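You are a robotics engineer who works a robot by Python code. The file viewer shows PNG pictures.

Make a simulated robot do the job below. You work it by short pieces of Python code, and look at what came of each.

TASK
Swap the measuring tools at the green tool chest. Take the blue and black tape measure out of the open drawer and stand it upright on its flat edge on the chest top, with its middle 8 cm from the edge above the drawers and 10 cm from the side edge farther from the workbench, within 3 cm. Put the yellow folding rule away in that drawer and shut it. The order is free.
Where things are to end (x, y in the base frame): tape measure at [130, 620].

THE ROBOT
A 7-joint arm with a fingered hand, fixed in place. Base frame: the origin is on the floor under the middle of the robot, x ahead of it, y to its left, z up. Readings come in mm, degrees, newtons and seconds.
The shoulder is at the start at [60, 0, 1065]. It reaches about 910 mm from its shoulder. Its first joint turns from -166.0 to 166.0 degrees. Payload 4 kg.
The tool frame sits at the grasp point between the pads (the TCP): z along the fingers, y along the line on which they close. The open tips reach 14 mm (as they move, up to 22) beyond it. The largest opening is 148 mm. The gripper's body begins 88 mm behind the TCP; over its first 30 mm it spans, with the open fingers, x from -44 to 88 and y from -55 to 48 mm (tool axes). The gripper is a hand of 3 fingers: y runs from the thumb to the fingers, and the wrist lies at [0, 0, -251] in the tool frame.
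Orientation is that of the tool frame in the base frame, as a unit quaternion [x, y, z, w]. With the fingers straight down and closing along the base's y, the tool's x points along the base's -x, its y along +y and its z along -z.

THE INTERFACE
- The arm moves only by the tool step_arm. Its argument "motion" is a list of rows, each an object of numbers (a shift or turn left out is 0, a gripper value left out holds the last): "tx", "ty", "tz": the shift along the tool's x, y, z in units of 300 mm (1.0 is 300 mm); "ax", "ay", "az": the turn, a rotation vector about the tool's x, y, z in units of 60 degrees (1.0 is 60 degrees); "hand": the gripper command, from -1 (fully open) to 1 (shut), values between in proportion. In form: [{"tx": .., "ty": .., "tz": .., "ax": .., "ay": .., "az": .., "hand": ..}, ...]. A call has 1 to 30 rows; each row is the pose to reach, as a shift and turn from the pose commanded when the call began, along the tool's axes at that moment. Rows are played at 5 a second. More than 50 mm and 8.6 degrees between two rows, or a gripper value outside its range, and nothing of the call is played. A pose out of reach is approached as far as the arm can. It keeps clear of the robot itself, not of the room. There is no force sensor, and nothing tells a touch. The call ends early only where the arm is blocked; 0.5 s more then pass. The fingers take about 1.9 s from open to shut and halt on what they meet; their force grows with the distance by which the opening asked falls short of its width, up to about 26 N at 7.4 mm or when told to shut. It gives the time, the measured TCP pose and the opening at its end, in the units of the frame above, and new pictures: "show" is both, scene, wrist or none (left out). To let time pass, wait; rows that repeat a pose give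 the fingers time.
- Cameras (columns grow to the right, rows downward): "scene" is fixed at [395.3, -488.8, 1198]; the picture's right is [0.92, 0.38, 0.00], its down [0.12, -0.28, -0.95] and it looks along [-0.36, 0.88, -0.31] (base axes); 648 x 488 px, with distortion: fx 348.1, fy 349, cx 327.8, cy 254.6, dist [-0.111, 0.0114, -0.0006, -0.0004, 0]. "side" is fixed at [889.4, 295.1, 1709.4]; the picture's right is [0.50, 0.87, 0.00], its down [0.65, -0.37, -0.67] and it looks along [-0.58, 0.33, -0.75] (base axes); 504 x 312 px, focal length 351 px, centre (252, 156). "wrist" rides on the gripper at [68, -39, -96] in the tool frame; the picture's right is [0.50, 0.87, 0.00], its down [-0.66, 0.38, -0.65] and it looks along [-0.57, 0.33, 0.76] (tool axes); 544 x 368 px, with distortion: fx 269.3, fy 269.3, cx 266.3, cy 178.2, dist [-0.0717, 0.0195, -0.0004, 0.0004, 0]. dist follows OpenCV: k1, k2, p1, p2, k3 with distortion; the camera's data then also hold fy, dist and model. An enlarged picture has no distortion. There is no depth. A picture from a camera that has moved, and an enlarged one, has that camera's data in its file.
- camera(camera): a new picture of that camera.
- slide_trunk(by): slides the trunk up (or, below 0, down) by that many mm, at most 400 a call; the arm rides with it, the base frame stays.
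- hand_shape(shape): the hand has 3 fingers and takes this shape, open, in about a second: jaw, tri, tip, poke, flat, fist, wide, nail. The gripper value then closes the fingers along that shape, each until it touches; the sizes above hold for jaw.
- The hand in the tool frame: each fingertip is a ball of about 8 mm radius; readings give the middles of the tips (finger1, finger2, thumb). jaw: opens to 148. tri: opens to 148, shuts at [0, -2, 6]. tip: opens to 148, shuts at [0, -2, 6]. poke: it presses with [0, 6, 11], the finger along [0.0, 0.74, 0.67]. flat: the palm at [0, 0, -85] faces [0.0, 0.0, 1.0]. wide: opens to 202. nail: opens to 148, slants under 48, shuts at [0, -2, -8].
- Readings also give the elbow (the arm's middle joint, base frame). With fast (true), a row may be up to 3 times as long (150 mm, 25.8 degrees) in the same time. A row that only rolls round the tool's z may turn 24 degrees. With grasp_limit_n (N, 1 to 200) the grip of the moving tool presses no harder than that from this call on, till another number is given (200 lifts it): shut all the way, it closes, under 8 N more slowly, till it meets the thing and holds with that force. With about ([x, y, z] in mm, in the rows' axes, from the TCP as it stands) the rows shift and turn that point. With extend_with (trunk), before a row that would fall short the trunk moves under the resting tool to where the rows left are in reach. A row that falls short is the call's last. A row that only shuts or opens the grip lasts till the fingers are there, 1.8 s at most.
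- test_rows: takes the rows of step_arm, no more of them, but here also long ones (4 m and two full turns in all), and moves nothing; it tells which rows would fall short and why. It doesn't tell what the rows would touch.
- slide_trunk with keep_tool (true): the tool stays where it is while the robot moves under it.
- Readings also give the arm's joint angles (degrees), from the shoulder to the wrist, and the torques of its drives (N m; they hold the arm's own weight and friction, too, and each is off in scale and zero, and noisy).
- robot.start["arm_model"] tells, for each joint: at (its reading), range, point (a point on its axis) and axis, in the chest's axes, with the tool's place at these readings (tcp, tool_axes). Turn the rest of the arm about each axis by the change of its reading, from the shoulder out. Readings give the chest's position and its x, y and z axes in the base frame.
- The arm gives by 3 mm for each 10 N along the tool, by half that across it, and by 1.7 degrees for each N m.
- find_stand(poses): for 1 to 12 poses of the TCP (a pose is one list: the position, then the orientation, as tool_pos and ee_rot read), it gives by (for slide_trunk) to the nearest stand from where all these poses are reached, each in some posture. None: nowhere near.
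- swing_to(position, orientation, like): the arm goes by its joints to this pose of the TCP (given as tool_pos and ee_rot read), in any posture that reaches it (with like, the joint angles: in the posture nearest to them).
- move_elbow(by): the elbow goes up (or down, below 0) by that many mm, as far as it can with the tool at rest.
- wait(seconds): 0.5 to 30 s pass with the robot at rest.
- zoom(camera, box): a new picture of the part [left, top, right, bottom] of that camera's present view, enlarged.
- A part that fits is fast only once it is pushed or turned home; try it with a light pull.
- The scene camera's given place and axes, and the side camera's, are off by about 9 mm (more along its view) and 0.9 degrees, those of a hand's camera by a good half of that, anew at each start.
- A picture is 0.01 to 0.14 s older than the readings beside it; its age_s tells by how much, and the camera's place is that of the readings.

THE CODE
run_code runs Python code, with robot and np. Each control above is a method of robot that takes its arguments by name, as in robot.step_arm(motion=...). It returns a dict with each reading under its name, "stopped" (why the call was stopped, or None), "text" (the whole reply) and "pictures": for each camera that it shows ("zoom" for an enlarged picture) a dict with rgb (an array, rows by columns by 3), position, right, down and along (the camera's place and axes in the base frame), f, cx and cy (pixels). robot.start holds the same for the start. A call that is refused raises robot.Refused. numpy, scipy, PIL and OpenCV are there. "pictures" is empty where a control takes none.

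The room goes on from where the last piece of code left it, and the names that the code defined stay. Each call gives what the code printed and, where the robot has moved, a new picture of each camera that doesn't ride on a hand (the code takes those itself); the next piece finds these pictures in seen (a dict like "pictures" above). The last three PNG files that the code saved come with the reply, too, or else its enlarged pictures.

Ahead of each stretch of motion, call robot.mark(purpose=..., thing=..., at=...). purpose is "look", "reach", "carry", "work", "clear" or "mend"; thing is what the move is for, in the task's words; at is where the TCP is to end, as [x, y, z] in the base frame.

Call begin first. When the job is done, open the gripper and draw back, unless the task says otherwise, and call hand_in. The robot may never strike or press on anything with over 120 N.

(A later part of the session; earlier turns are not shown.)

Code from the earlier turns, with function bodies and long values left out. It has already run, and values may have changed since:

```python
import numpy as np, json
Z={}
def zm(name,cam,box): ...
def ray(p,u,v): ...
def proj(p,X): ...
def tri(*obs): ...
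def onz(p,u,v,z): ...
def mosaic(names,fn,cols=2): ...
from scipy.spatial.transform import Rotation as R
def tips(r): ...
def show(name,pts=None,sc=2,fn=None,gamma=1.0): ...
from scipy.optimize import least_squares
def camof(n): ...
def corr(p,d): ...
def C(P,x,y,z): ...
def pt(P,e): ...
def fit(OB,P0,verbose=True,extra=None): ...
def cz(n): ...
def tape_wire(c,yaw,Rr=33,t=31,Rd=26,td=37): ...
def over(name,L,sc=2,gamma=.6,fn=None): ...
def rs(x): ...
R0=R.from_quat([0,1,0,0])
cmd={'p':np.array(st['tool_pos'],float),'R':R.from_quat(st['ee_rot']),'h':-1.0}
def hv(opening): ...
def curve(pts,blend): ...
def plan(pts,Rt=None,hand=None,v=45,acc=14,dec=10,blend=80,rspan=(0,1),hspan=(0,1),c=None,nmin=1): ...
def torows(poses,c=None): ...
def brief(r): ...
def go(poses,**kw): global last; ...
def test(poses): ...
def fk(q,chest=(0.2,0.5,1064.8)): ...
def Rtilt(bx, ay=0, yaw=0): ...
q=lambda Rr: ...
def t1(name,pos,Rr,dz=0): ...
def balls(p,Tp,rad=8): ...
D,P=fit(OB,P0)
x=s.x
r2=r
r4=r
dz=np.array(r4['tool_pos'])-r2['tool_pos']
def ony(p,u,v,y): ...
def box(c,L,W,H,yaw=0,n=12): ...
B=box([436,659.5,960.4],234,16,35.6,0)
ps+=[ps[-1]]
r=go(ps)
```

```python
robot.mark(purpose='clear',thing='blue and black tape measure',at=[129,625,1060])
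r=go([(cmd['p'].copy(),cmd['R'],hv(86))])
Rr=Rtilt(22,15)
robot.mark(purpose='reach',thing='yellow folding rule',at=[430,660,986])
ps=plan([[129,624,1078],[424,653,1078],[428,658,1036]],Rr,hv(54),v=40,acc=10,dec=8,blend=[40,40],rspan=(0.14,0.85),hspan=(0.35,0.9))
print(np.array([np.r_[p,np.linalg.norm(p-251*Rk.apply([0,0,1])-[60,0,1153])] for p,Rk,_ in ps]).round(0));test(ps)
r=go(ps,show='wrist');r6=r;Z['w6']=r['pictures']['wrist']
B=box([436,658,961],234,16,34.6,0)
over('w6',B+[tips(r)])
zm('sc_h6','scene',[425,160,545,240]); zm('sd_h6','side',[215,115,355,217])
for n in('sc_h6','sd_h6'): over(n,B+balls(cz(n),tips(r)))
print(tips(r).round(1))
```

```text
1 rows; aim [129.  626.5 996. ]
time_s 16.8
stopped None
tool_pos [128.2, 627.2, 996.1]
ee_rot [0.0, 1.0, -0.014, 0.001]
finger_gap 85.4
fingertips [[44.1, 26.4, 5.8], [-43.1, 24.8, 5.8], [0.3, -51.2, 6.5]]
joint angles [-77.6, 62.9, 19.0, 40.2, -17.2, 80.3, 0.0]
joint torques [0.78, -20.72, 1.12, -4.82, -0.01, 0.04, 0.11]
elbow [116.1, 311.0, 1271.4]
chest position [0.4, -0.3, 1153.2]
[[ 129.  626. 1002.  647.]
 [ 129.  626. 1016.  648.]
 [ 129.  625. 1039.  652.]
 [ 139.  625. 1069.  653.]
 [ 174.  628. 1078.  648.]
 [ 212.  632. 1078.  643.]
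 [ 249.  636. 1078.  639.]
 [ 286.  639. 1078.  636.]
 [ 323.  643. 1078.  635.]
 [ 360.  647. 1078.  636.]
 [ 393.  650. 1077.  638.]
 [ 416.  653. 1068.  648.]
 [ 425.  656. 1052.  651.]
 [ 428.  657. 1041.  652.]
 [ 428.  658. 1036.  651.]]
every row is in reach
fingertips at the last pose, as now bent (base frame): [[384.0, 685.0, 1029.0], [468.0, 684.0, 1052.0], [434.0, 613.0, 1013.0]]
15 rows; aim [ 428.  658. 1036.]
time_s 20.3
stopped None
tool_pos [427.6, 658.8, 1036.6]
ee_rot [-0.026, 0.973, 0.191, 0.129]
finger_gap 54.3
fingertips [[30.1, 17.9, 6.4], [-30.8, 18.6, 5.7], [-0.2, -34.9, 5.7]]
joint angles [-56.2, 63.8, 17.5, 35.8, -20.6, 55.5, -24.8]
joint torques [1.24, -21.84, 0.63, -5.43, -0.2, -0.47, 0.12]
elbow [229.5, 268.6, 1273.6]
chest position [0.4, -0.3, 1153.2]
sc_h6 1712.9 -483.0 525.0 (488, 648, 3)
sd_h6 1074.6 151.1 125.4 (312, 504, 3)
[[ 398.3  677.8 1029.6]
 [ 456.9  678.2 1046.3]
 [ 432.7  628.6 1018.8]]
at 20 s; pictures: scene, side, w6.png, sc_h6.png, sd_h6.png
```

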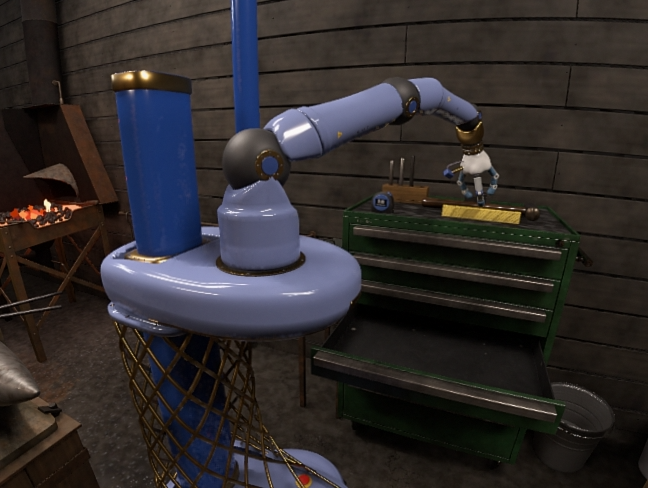

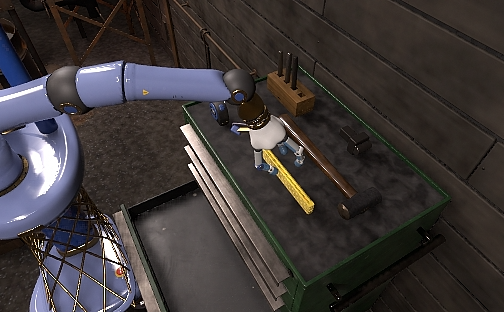

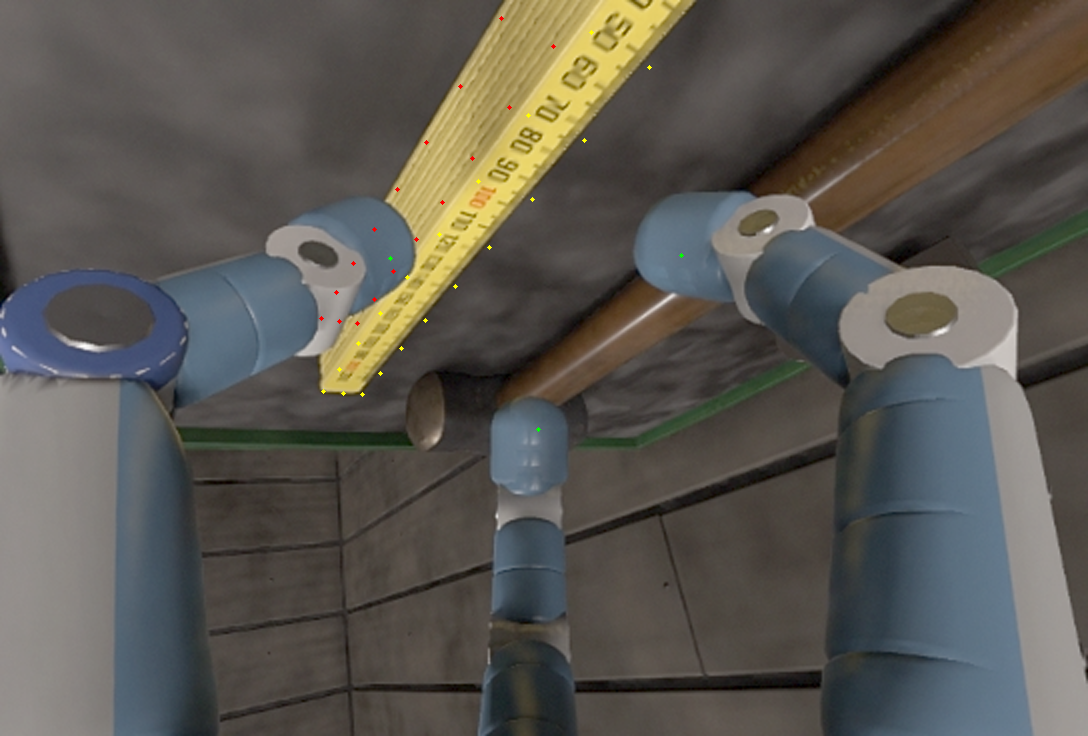

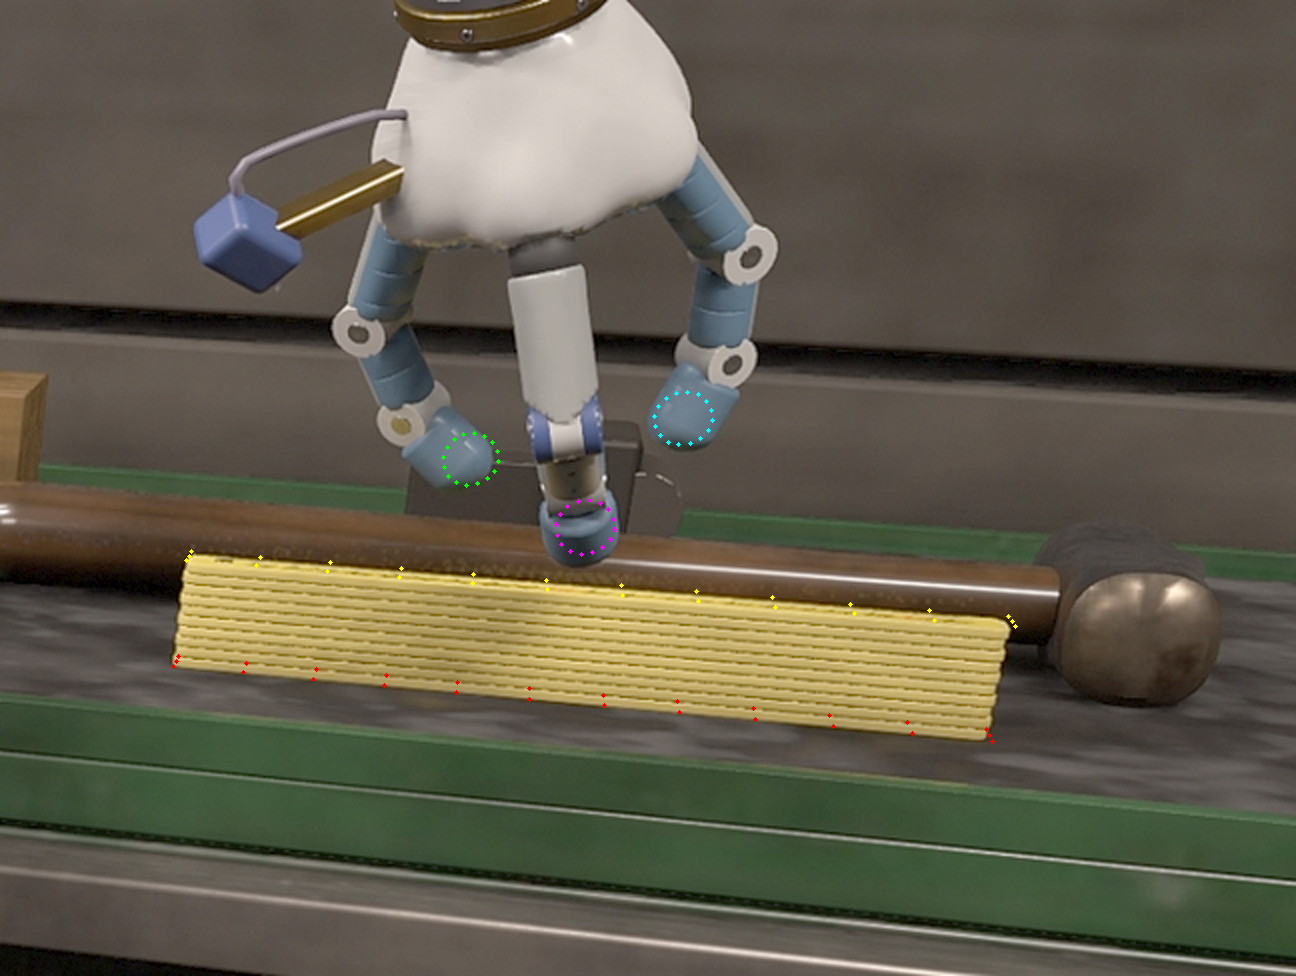

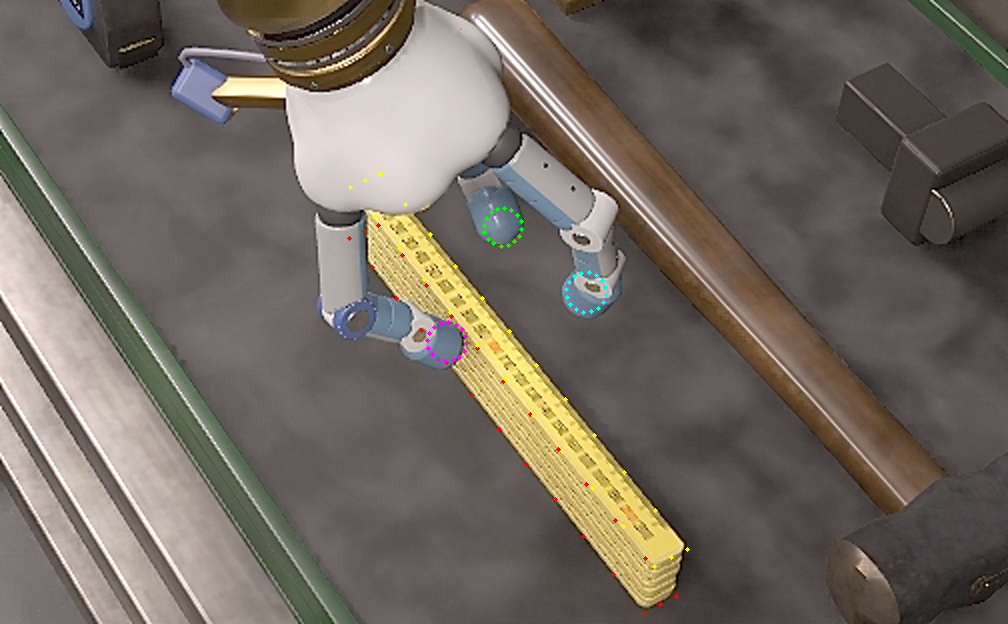

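```python
ps=plan([[430,660.3,1010],[431,660.5,987.5]],Rr,hv(40),v=16,acc=6,dec=3,blend=15)
ps+=[ps[-1],(ps[-1][0],Rr,1.0)]
r=go(ps,show='wrist',grasp_limit_n=12);r7=r;Z['w7']=r['pictures']['wrist']
over('w7',B+[tips(r)])
zm('sc_h7','scene',[425,160,545,240]); zm('sd_h7','side',[235,135,345,217])
for n in('sc_h7','sd_h7'): over(n,B+[tips(r)])
print(tips(r).round(1))
```

```text
9 rows; aim [431.  660.5 987.5]
time_s 22.9
stopped None
tool_pos [430.4, 662.1, 987.7]
ee_rot [-0.026, 0.973, 0.191, 0.129]
finger_gap 23.0
fingertips [[15.3, 9.0, 6.2], [-15.5, 8.7, 6.6], [-0.4, -22.7, 6.9]]
joint angles [-56.1, 67.1, 16.7, 37.7, -21.1, 50.4, -24.1]
joint torques [0.9, -21.63, 1.1, -5.15, -0.06, -0.48, 0.1]
elbow [231.2, 273.4, 1256.1]
chest position [0.5, -0.3, 1153.1]
sc_h7 1712.9 -483.0 525.0 (488, 648, 3)
sd_h7 1336.7 107.4 79.9 (312, 504, 3)
[[416.2 672.8 981.5]
 [446.1 672.7 989. ]
 [434.7 643.7 973.4]]
at 23 s; pictures: scene, side, w7.png, sc_h7.png, sd_h7.png
```

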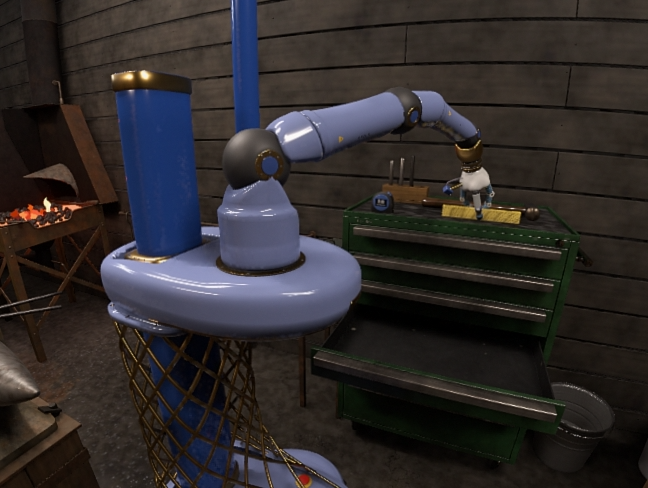

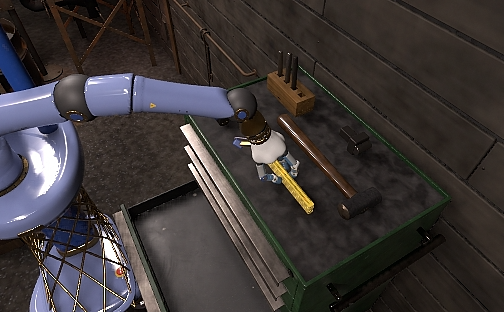

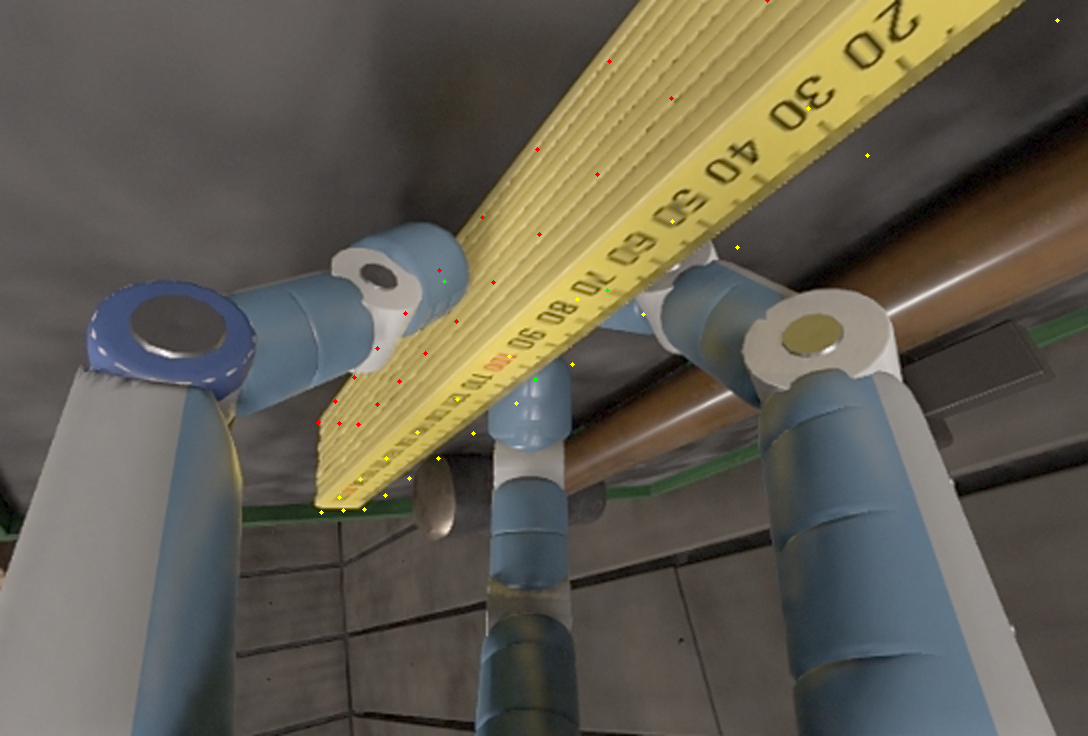

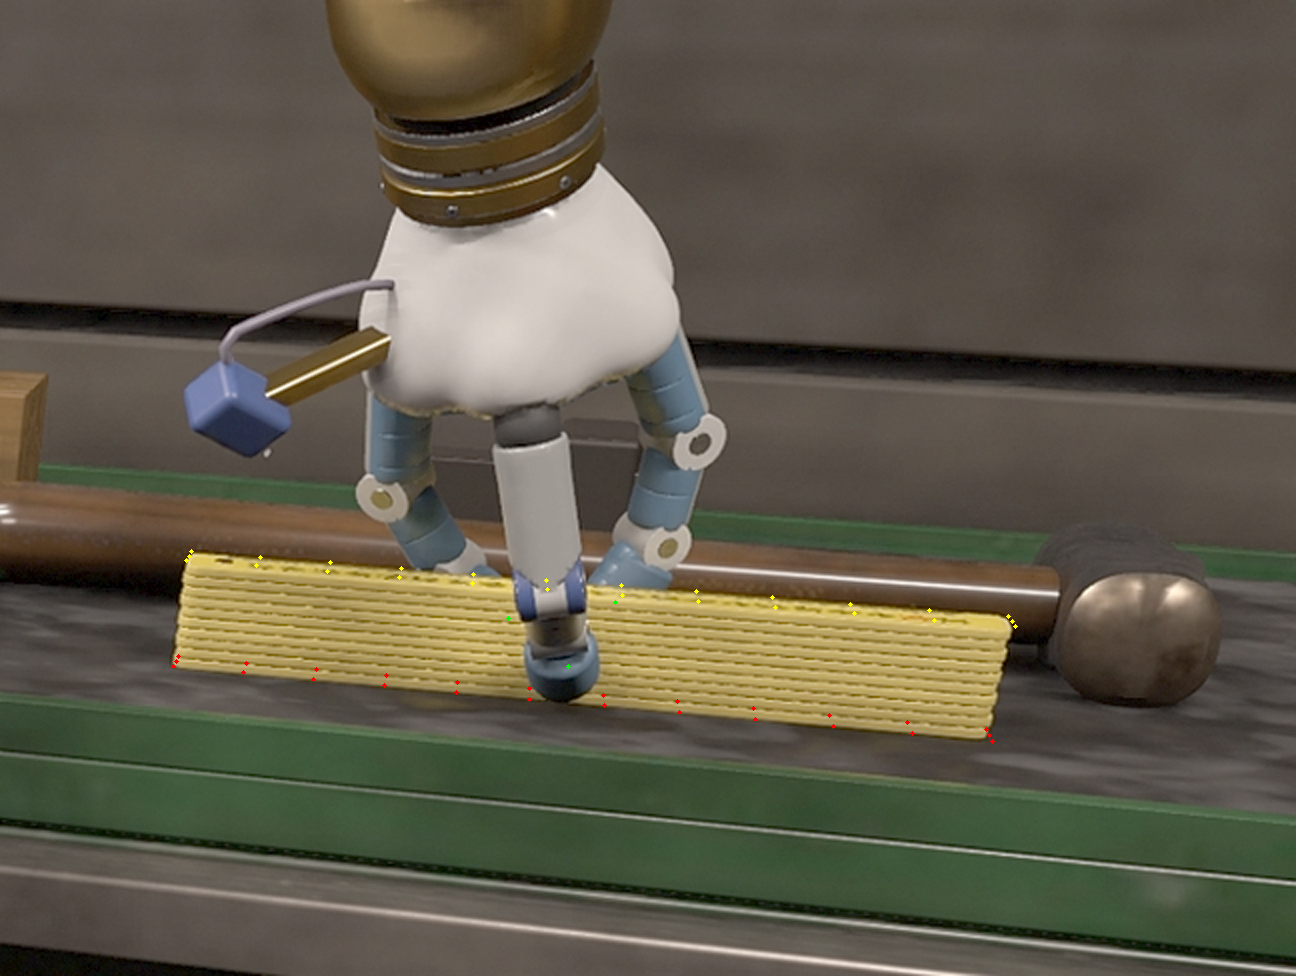

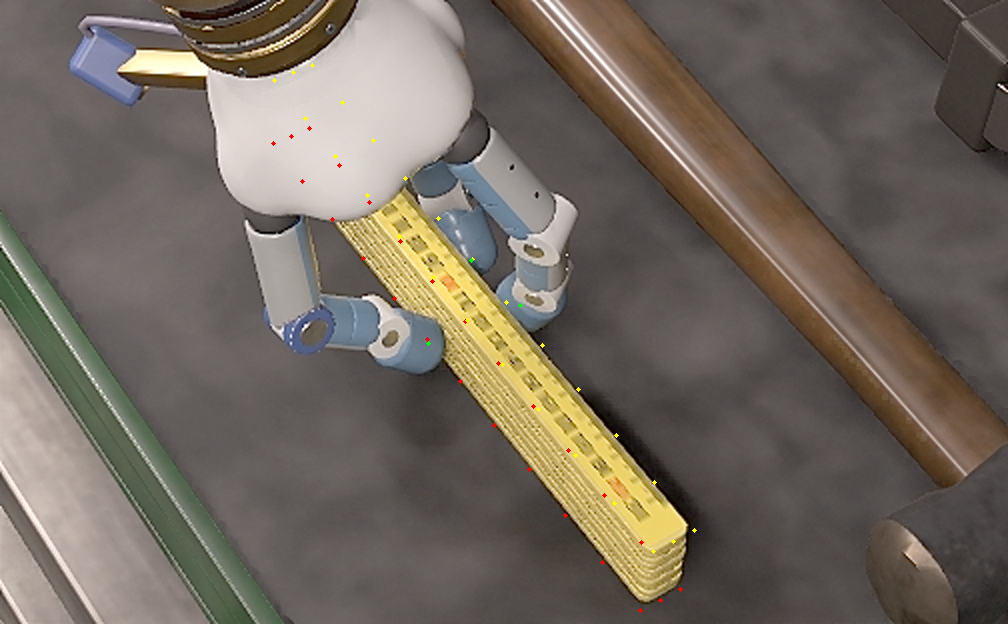

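```python
robot.mark(purpose='carry',thing='yellow folding rule',at=[400,390,601])
ps=plan([[431,660,1015],[428,632,1035]],Rr,1.0,v=20,acc=6,dec=6,blend=20)
r=go(ps,show='wrist');r8=r;Z['w8']=r['pictures']['wrist']
def moved(L,ra,rb):
    Ra,Rb=R.from_quat(ra['ee_rot']),R.from_quat(rb['ee_rot'])
    return [(Rb*Ra.inv()).apply(l-np.array(ra['tool_pos']))+rb['tool_pos'] for l in L]
B8=moved(B,r7,r8)
over('w8',B8+[tips(r)])
zm('sc_h8','scene',[425,150,545,230]); zm('sd_h8','side',[225,125,335,207])
for n in('sc_h8','sd_h8'): over(n,B8+[tips(r)])
```

```text
7 rows; aim [ 428.  632. 1035.]
time_s 24.8
stopped None
tool_pos [427.9, 632.5, 1036.2]
ee_rot [-0.026, 0.973, 0.192, 0.129]
finger_gap 15.9
fingertips [[3.6, 5.2, 5.1], [-6.9, 4.6, 4.3], [-0.4, -22.7, 6.9]]
joint angles [-53.0, 56.3, 17.2, 50.8, -20.3, 48.3, -23.6]
joint torques [0.89, -20.86, 1.57, -5.91, -0.1, -0.5, 0.04]
elbow [231.6, 246.1, 1311.2]
chest position [0.5, -0.4, 1153.1]
sc_h8 1706.3 -481.1 575.2 (488, 648, 3)
sd_h8 1336.7 145.5 118.0 (312, 504, 3)
at 25 s; pictures: scene, side, w8.png, sc_h8.png, sd_h8.png
```

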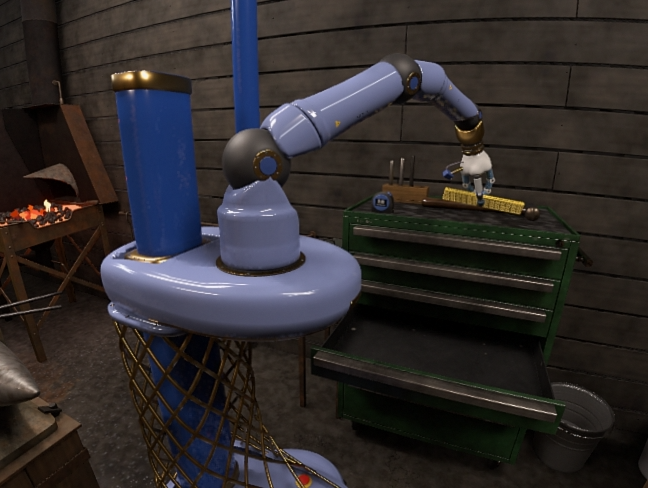

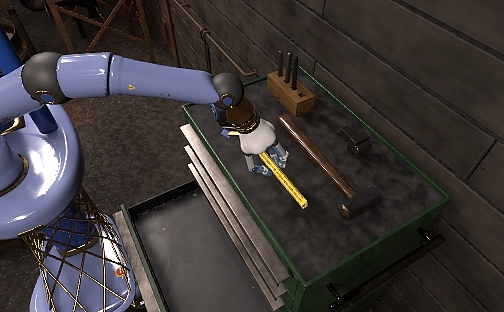

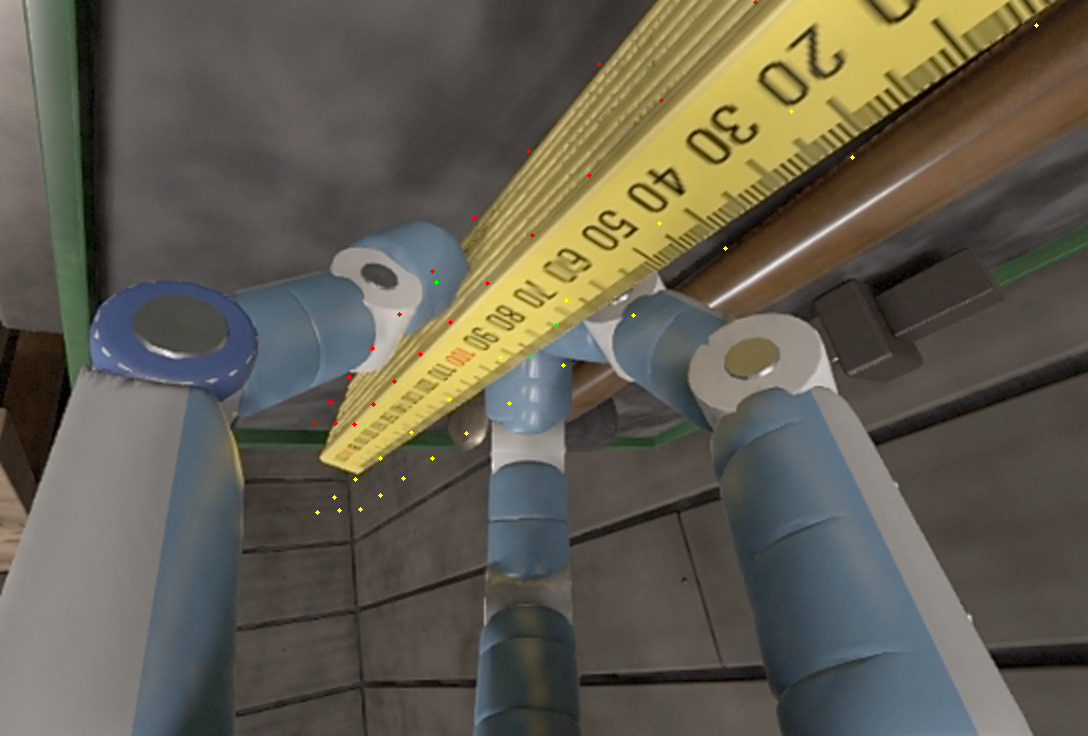

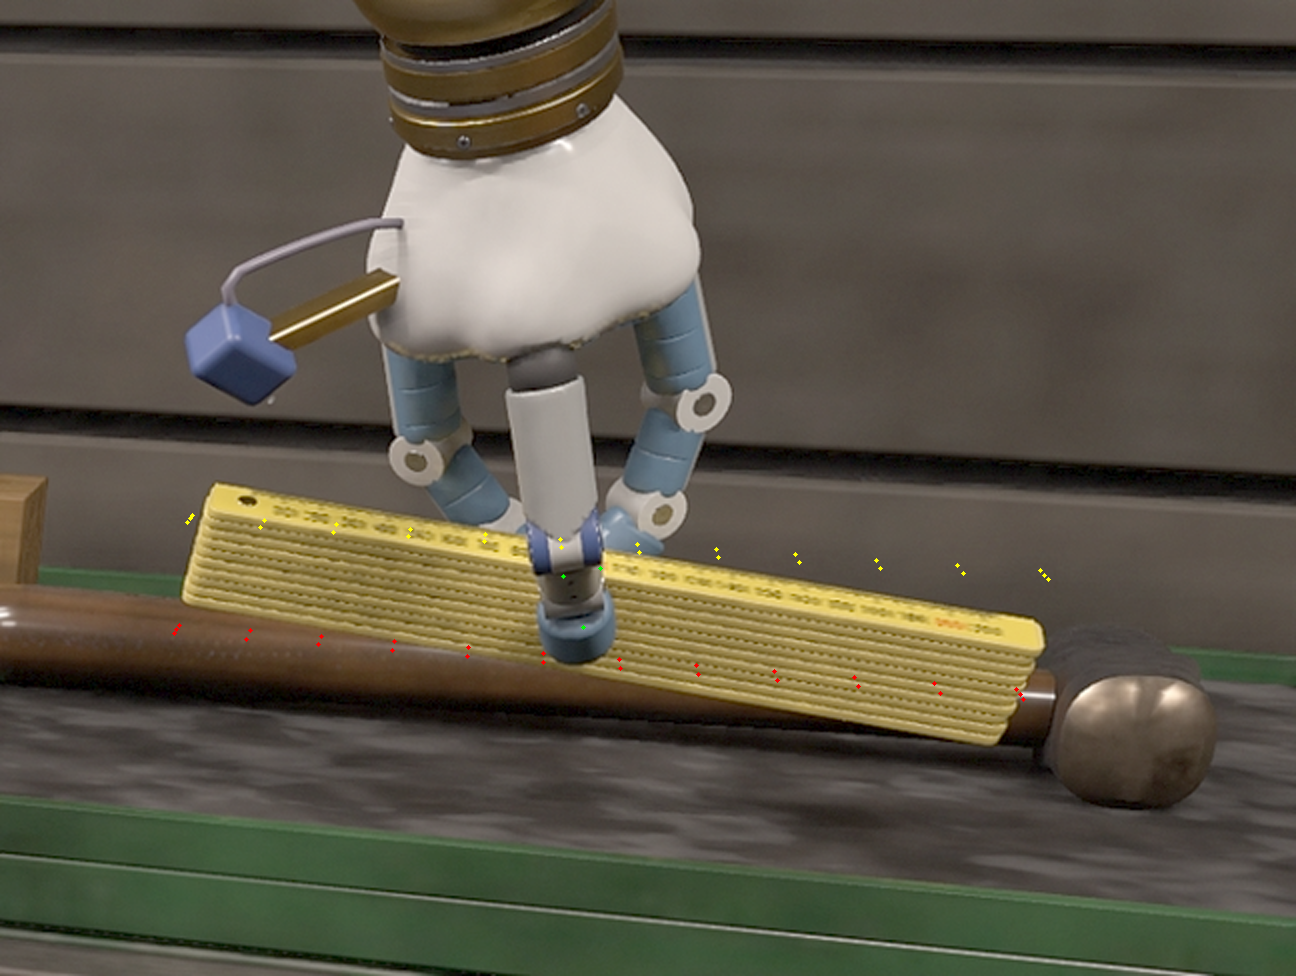

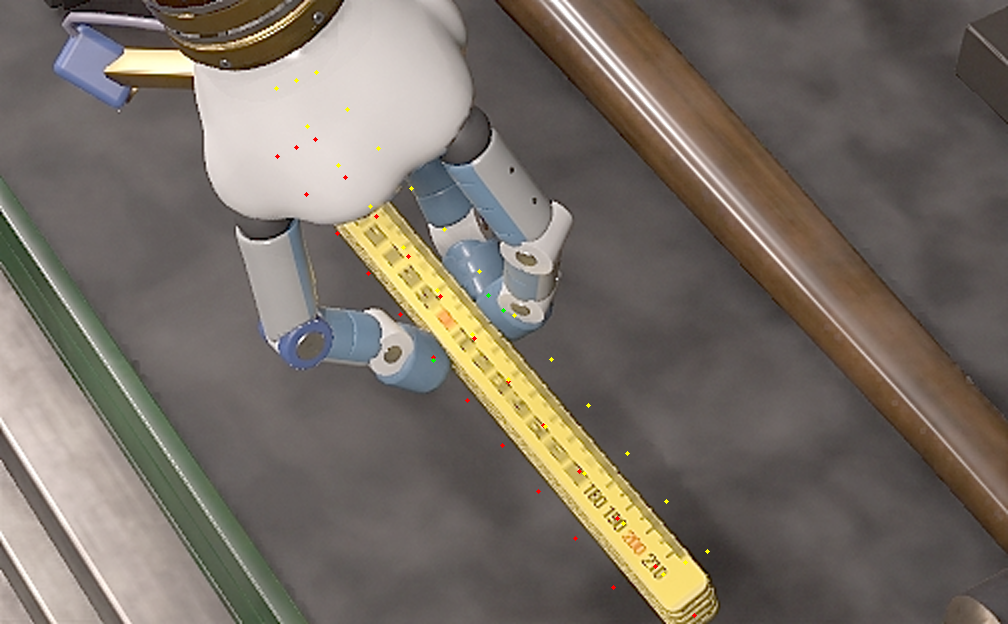

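```python
zm('sd_h8b','side',[255,160,339,217]);over('sd_h8b',[])
Lr,Wr,Hr=232,16,34
def corner(xp,s): return xp[:3]+R.from_rotvec(np.radians(xp[3:])).apply(np.array(s)*[Lr/2,Wr/2,Hr/2])
def fitrule(obs,edges,x0):
    def f(xp):
        r=[]
        for n,s,u,v in obs: r+=list((proj(cz(n),corner(xp,s))[0]*2-[u,v])/4)
        for n,s,u,v in edges:
            L=proj(cz(n),np.linspace(corner(xp,(-.8,)+s),corner(xp,(1,)+s),800))*2
            r.append(np.min(np.linalg.norm(L-[u,v],axis=1))/(10 if n[0]=='w' else 3))
        return r
    s=least_squares(f,x0,loss='soft_l1',x_scale=1,diff_step=1e-4);print(s.x.round(1),np.round(s.fun,1));return s.x
obs=[('sc_h8',(-1,1,1),216,484),('sc_h8',(-1,-1,1),206,511),('sc_h8',(-1,-1,-1),181,600),('sc_h8',(1,-1,1),1045,654),('sc_h8',(1,1,1),1042,620),('sc_h8',(1,-1,-1),1000,747),
('sd_h8',(1,-1,1),674,618),('sd_h8',(1,1,1),715,585),('w8',(1,-1,1),319,459),('w8',(1,1,1),357,475)]
edges=[('sd_h8',(1,1),392,208),('sd_h8',(-1,-1),336,228),('sd_h8',(-1,-1),600,545)]
xp=fitrule(obs,edges,np.array([434,628,1025,25,5,1.]))
def rulewire(xp):
    Rq=R.from_rotvec(np.radians(xp[3:]));return [Rq.apply(l)+xp[:3] for l in box([0,0,-Hr/2],Lr,Wr,Hr)]
for n in('sd_h8b','sc_h8','w8'): over(n,rulewire(xp))
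Rh=R.from_quat(r8['ee_rot']);Rin=Rh.inv()*R.from_rotvec(np.radians(xp[3:]));pin=Rh.inv().apply(xp[:3]-r8['tool_pos'])
print('in hand',pin.round(1));Rpl=Rin.inv();print('level hand z',Rpl.apply([0,0,1]).round(3),'y',Rpl.apply([0,1,0]).round(3),'centre off',Rpl.apply(pin).round(1))
print('tips off',Rpl.apply(np.array(r8['fingertips'])).round(1))
```

```text
sd_h8b 1923.0 5.7 -21.9 (312, 504, 3)
[ 436.3  626.7 1024.5   22.2    7.7    3.6] [ 0.2 -0.1  1.5 -0.3  1.5  1.2  0.  -0.7 -0.3  0.4 -0.2  0.3 -1.  -0.3
 -1.  -0.2  0.3  0.2  0.5 -0.2  0.3  0.3  0.3]
in hand [ -5.1 -10.5  10.3]
level hand z [ 0.376  0.002 -0.926] y [-0.062  0.998 -0.023] centre off [  9.2 -10.1  -7.4]
tips off [[ -1.7   5.   -6.2]
 [  7.7   5.1  -1.5]
 [  4.4 -22.6  -5.7]]
at 25 s; pictures: sd_h8b.png, sc_h8.png, w8.png
```

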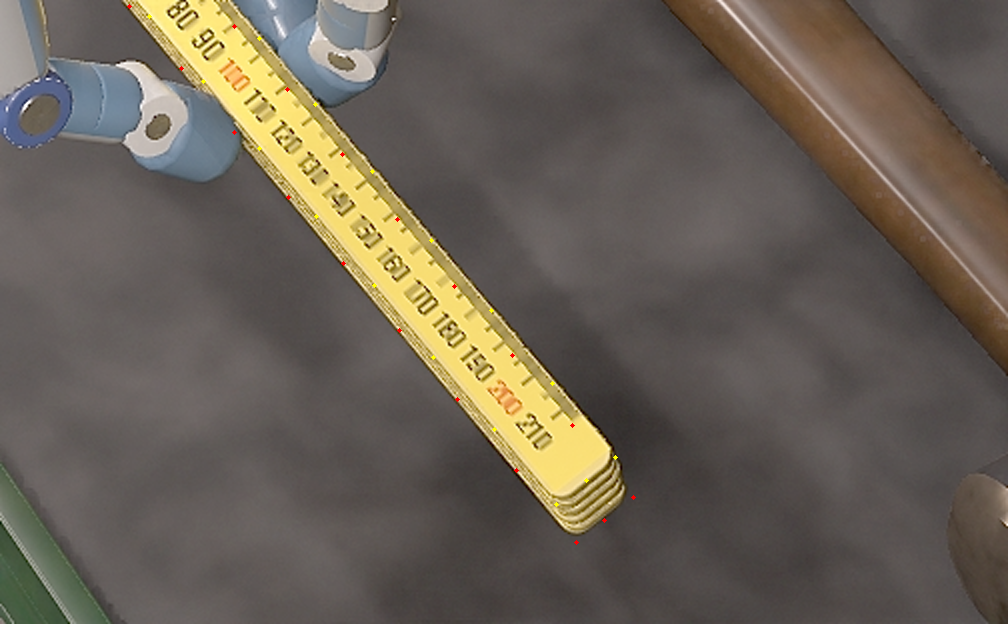

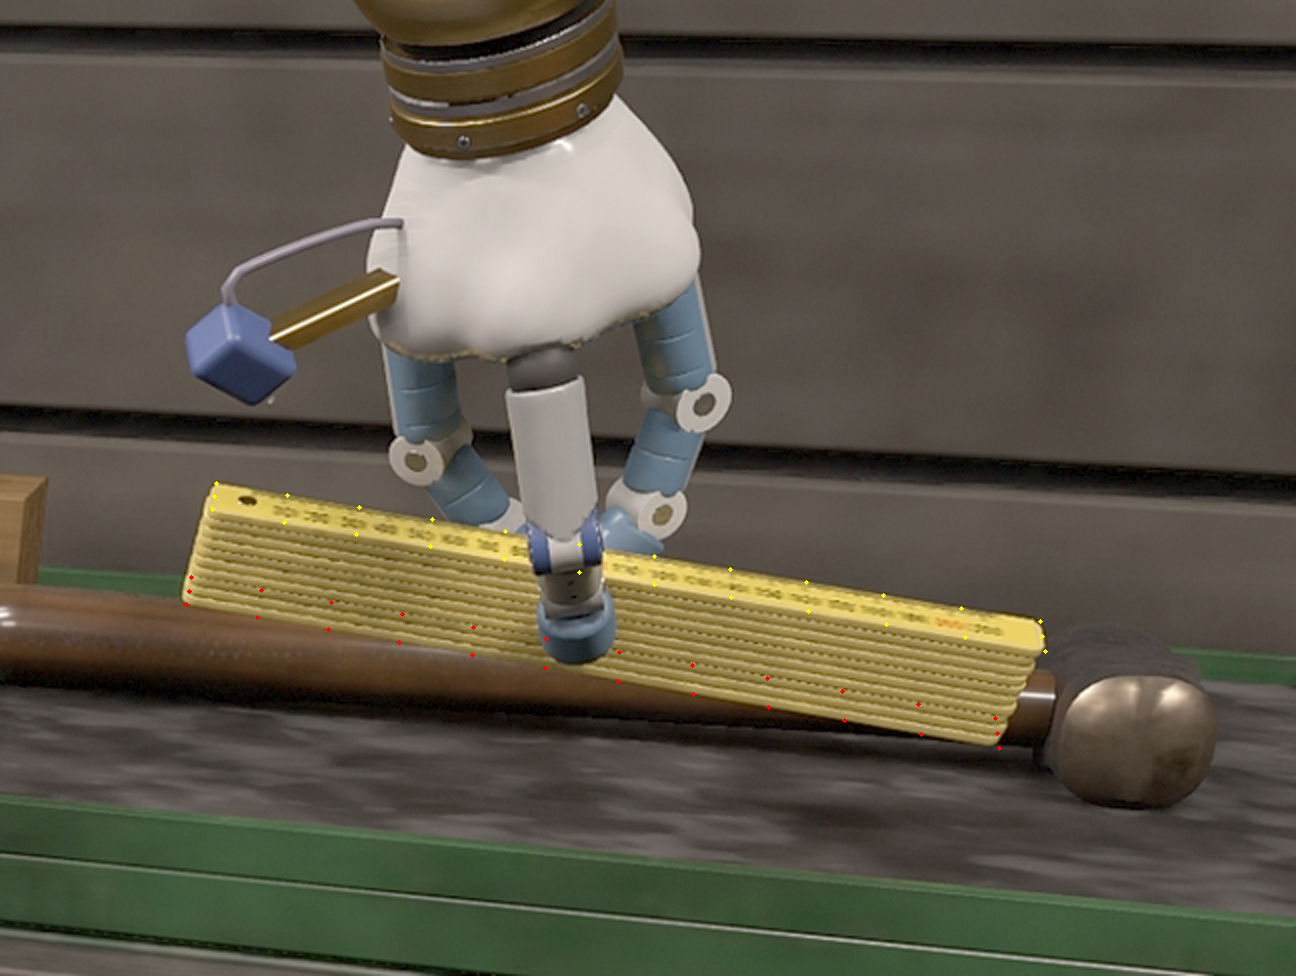

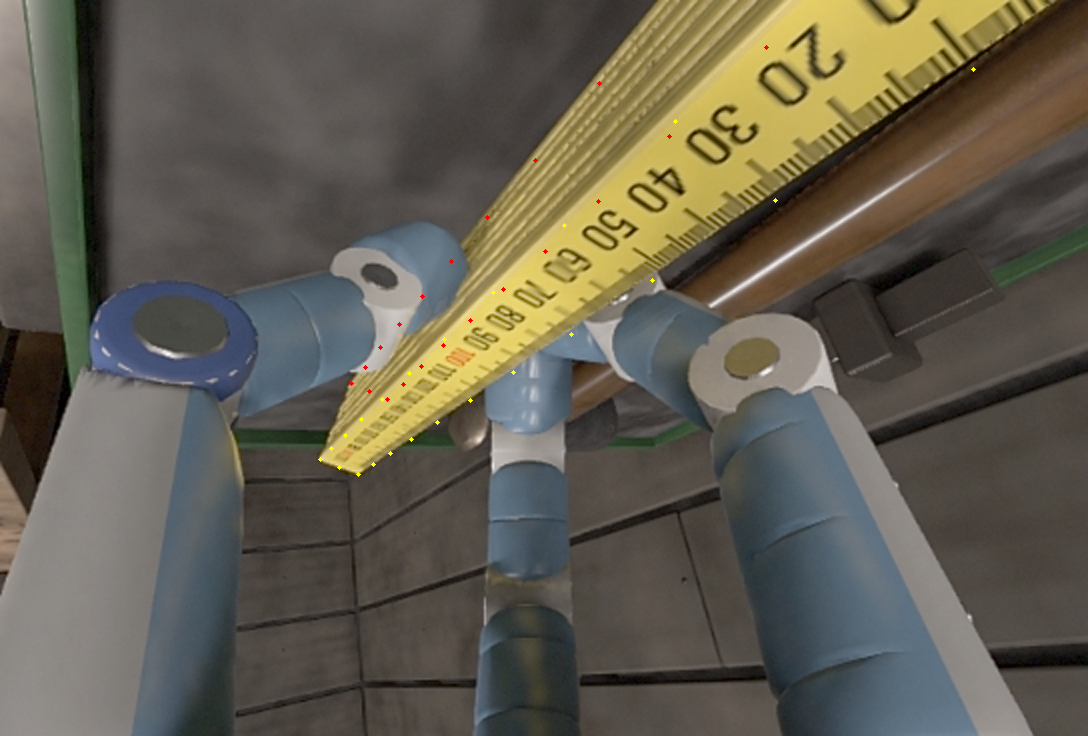

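```python
robot.mark(purpose='carry',thing='yellow folding rule',at=[391,390,598])
ps=plan([[418,408,1052],[391,390,618]],Rpl,1.0,v=40,acc=9,dec=7,blend=[100],rspan=(0.05,0.8))
print(np.array([p for p,_,_ in ps]).round(0));test(ps)
r=go(ps,show='wrist');r9=r;Z['w9']=r['pictures']['wrist']
B9=moved(rulewire(xp),r8,r9)
over('w9',B9)
zm('sc_h9','scene',[395,310,515,400]); zm('sd_h9','side',[160,222,290,312])
for n in('sc_h9','sd_h9'): over(n,B9)
```

```text
[[ 428.  626. 1035.]
 [ 427.  612. 1037.]
 [ 426.  590. 1038.]
 [ 425.  559. 1041.]
 [ 423.  521. 1043.]
 [ 421.  483. 1045.]
 [ 419.  446. 1035.]
 [ 416.  419. 1009.]
 [ 413.  406.  973.]
 [ 411.  403.  935.]
 [ 408.  402.  896.]
 [ 406.  400.  858.]
 [ 404.  398.  820.]
 [ 401.  397.  781.]
 [ 399.  395.  743.]
 [ 396.  394.  706.]
 [ 395.  392.  676.]
 [ 393.  391.  651.]
 [ 392.  391.  634.]
 [ 391.  390.  623.]
 [ 391.  390.  618.]]
every row is in reach
fingertips at the last pose, as now bent (base frame): [[388.0, 396.0, 612.0], [398.0, 396.0, 617.0], [394.0, 368.0, 613.0]]
21 rows; aim [391. 390. 618.]
time_s 29.3
stopped None
tool_pos [389.6, 391.0, 619.2]
ee_rot [-0.032, 0.981, -0.004, 0.19]
finger_gap 15.9
fingertips [[4.4, 5.2, 5.1], [-6.8, 5.1, 3.7], [-0.4, -22.7, 6.9]]
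joint angles [-71.9, 85.7, -17.1, 81.5, -33.1, 6.7, 10.6]
joint torques [0.35, -18.63, -3.17, -1.14, -0.05, 0.01, 0.13]
elbow [177.5, 318.9, 1143.0]
chest position [0.5, -0.3, 1153.2]
sc_h9 1727.6 -336.2 -276.0 (488, 648, 3)
sd_h9 1217.9 345.6 -228.8 (312, 504, 3)
at 29 s; pictures: scene, side, w9.png, sc_h9.png, sd_h9.png
```

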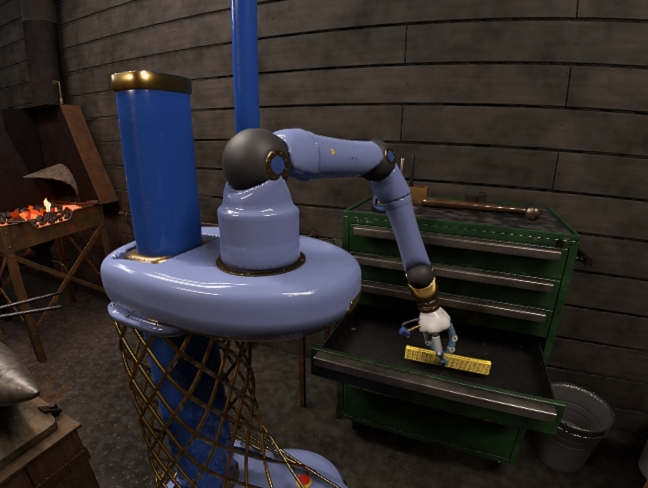

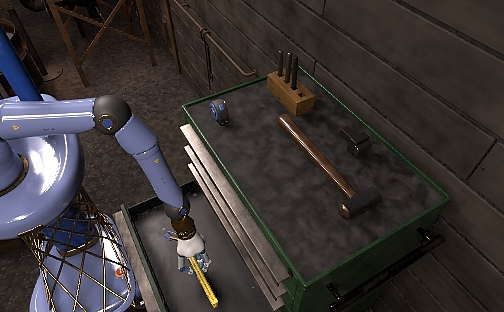

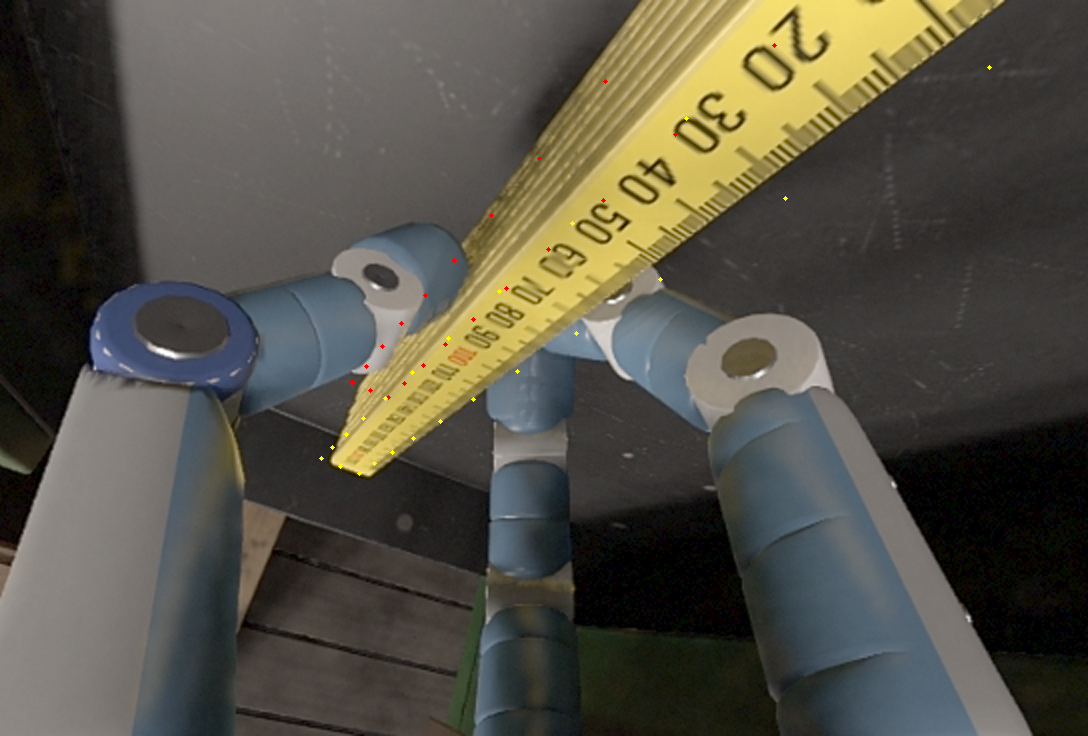

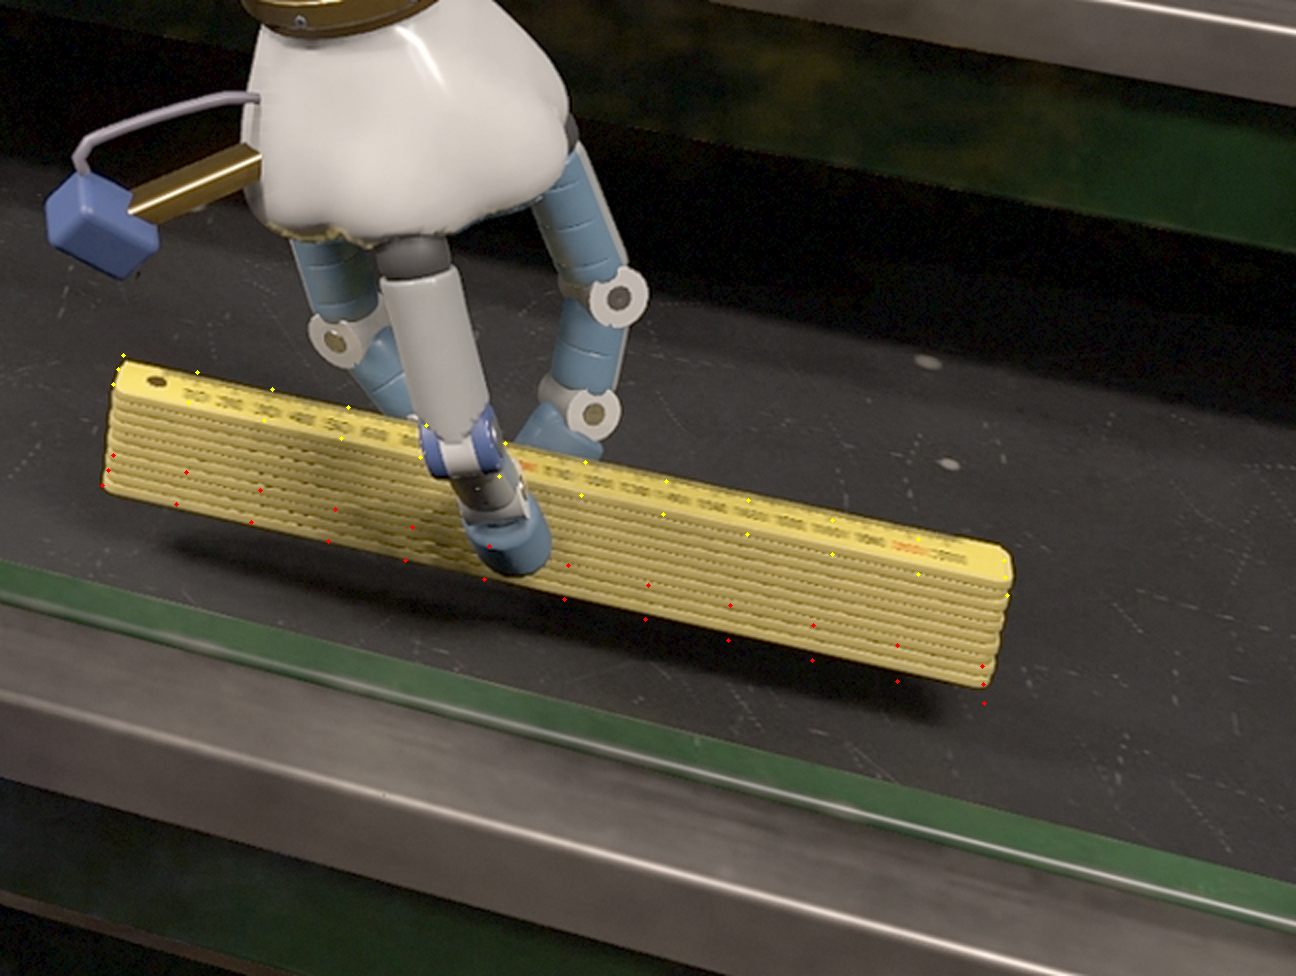

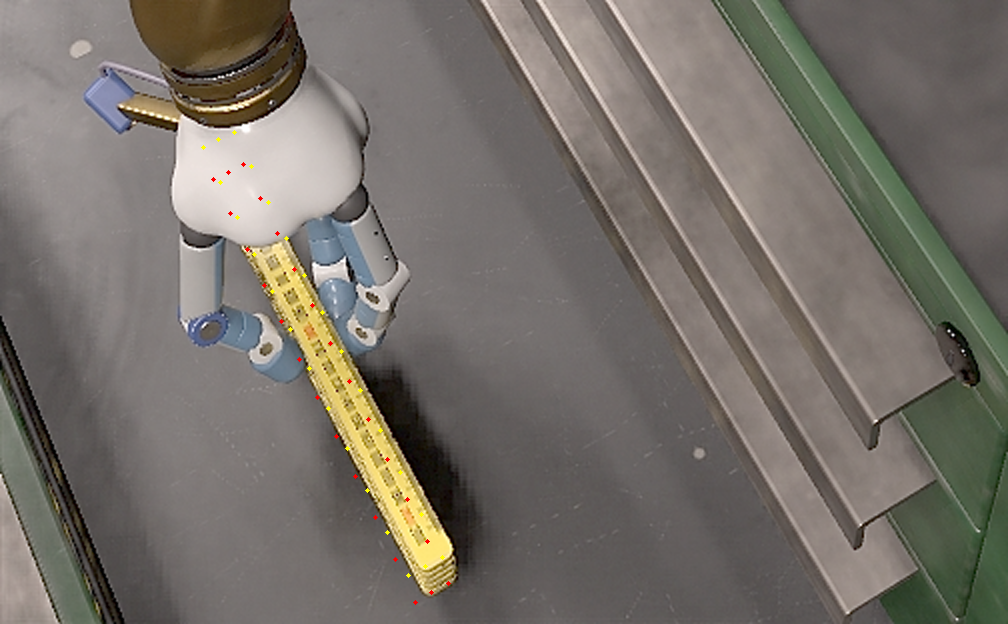

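```python
ps=plan([[391,390,596]],Rpl,1.0,v=8,acc=4,dec=2)
ps+=[ps[-1]]
r=go(ps)
robot.mark(purpose='clear',thing='yellow folding rule',at=[391,388,660])
r=go([(cmd['p'].copy(),Rpl,hv(38))],show='wrist');r10=r;Z['w10']=r['pictures']['wrist']
B10=box([399,381,573.7],232,16,34,2)
over('w10',B10)
zm('sc_h10','scene',[395,320,515,410]); zm('sd_h10','side',[160,222,290,312])
for n in('sc_h10','sd_h10'): over(n,B10)
print(tips(r).round(1))
```

```text
7 rows; aim [391. 390. 596.]
time_s 30.8
stopped None
tool_pos [389.3, 392.8, 595.9]
ee_rot [-0.033, 0.981, -0.004, 0.19]
finger_gap 15.9
fingertips [[4.4, 5.2, 5.1], [-6.8, 5.1, 3.7], [-0.4, -22.7, 6.9]]
joint angles [-71.7, 89.4, -17.0, 77.7, -32.7, 7.0, 11.0]
joint torques [0.58, -17.85, -2.58, -0.84, -0.08, -0.03, 0.07]
elbow [175.7, 316.0, 1123.2]
chest position [0.3, -0.5, 1153.2]
1 rows; aim [391. 390. 596.]
time_s 32.3
stopped None
tool_pos [389.4, 392.8, 595.4]
ee_rot [-0.033, 0.981, -0.004, 0.19]
finger_gap 38.6
fingertips [[22.4, 14.8, 5.1], [-23.5, 12.7, 4.5], [-0.3, -28.8, 6.0]]
joint angles [-71.6, 89.5, -17.0, 77.6, -32.7, 7.0, 11.0]
joint torques [0.71, -18.16, -2.48, -1.26, -0.08, 0.07, 0.09]
elbow [175.7, 316.0, 1123.2]
chest position [0.4, -0.3, 1153.2]
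sc_h10 1713.7 -332.9 -324.0 (488, 648, 3)
sd_h10 1217.9 345.6 -228.8 (312, 504, 3)
[[369.6 406.1 582. ]
 [412.  407.1 599.7]
 [393.7 364.1 590.5]]
at 32 s; pictures: scene, side, w10.png, sc_h10.png, sd_h10.png
```

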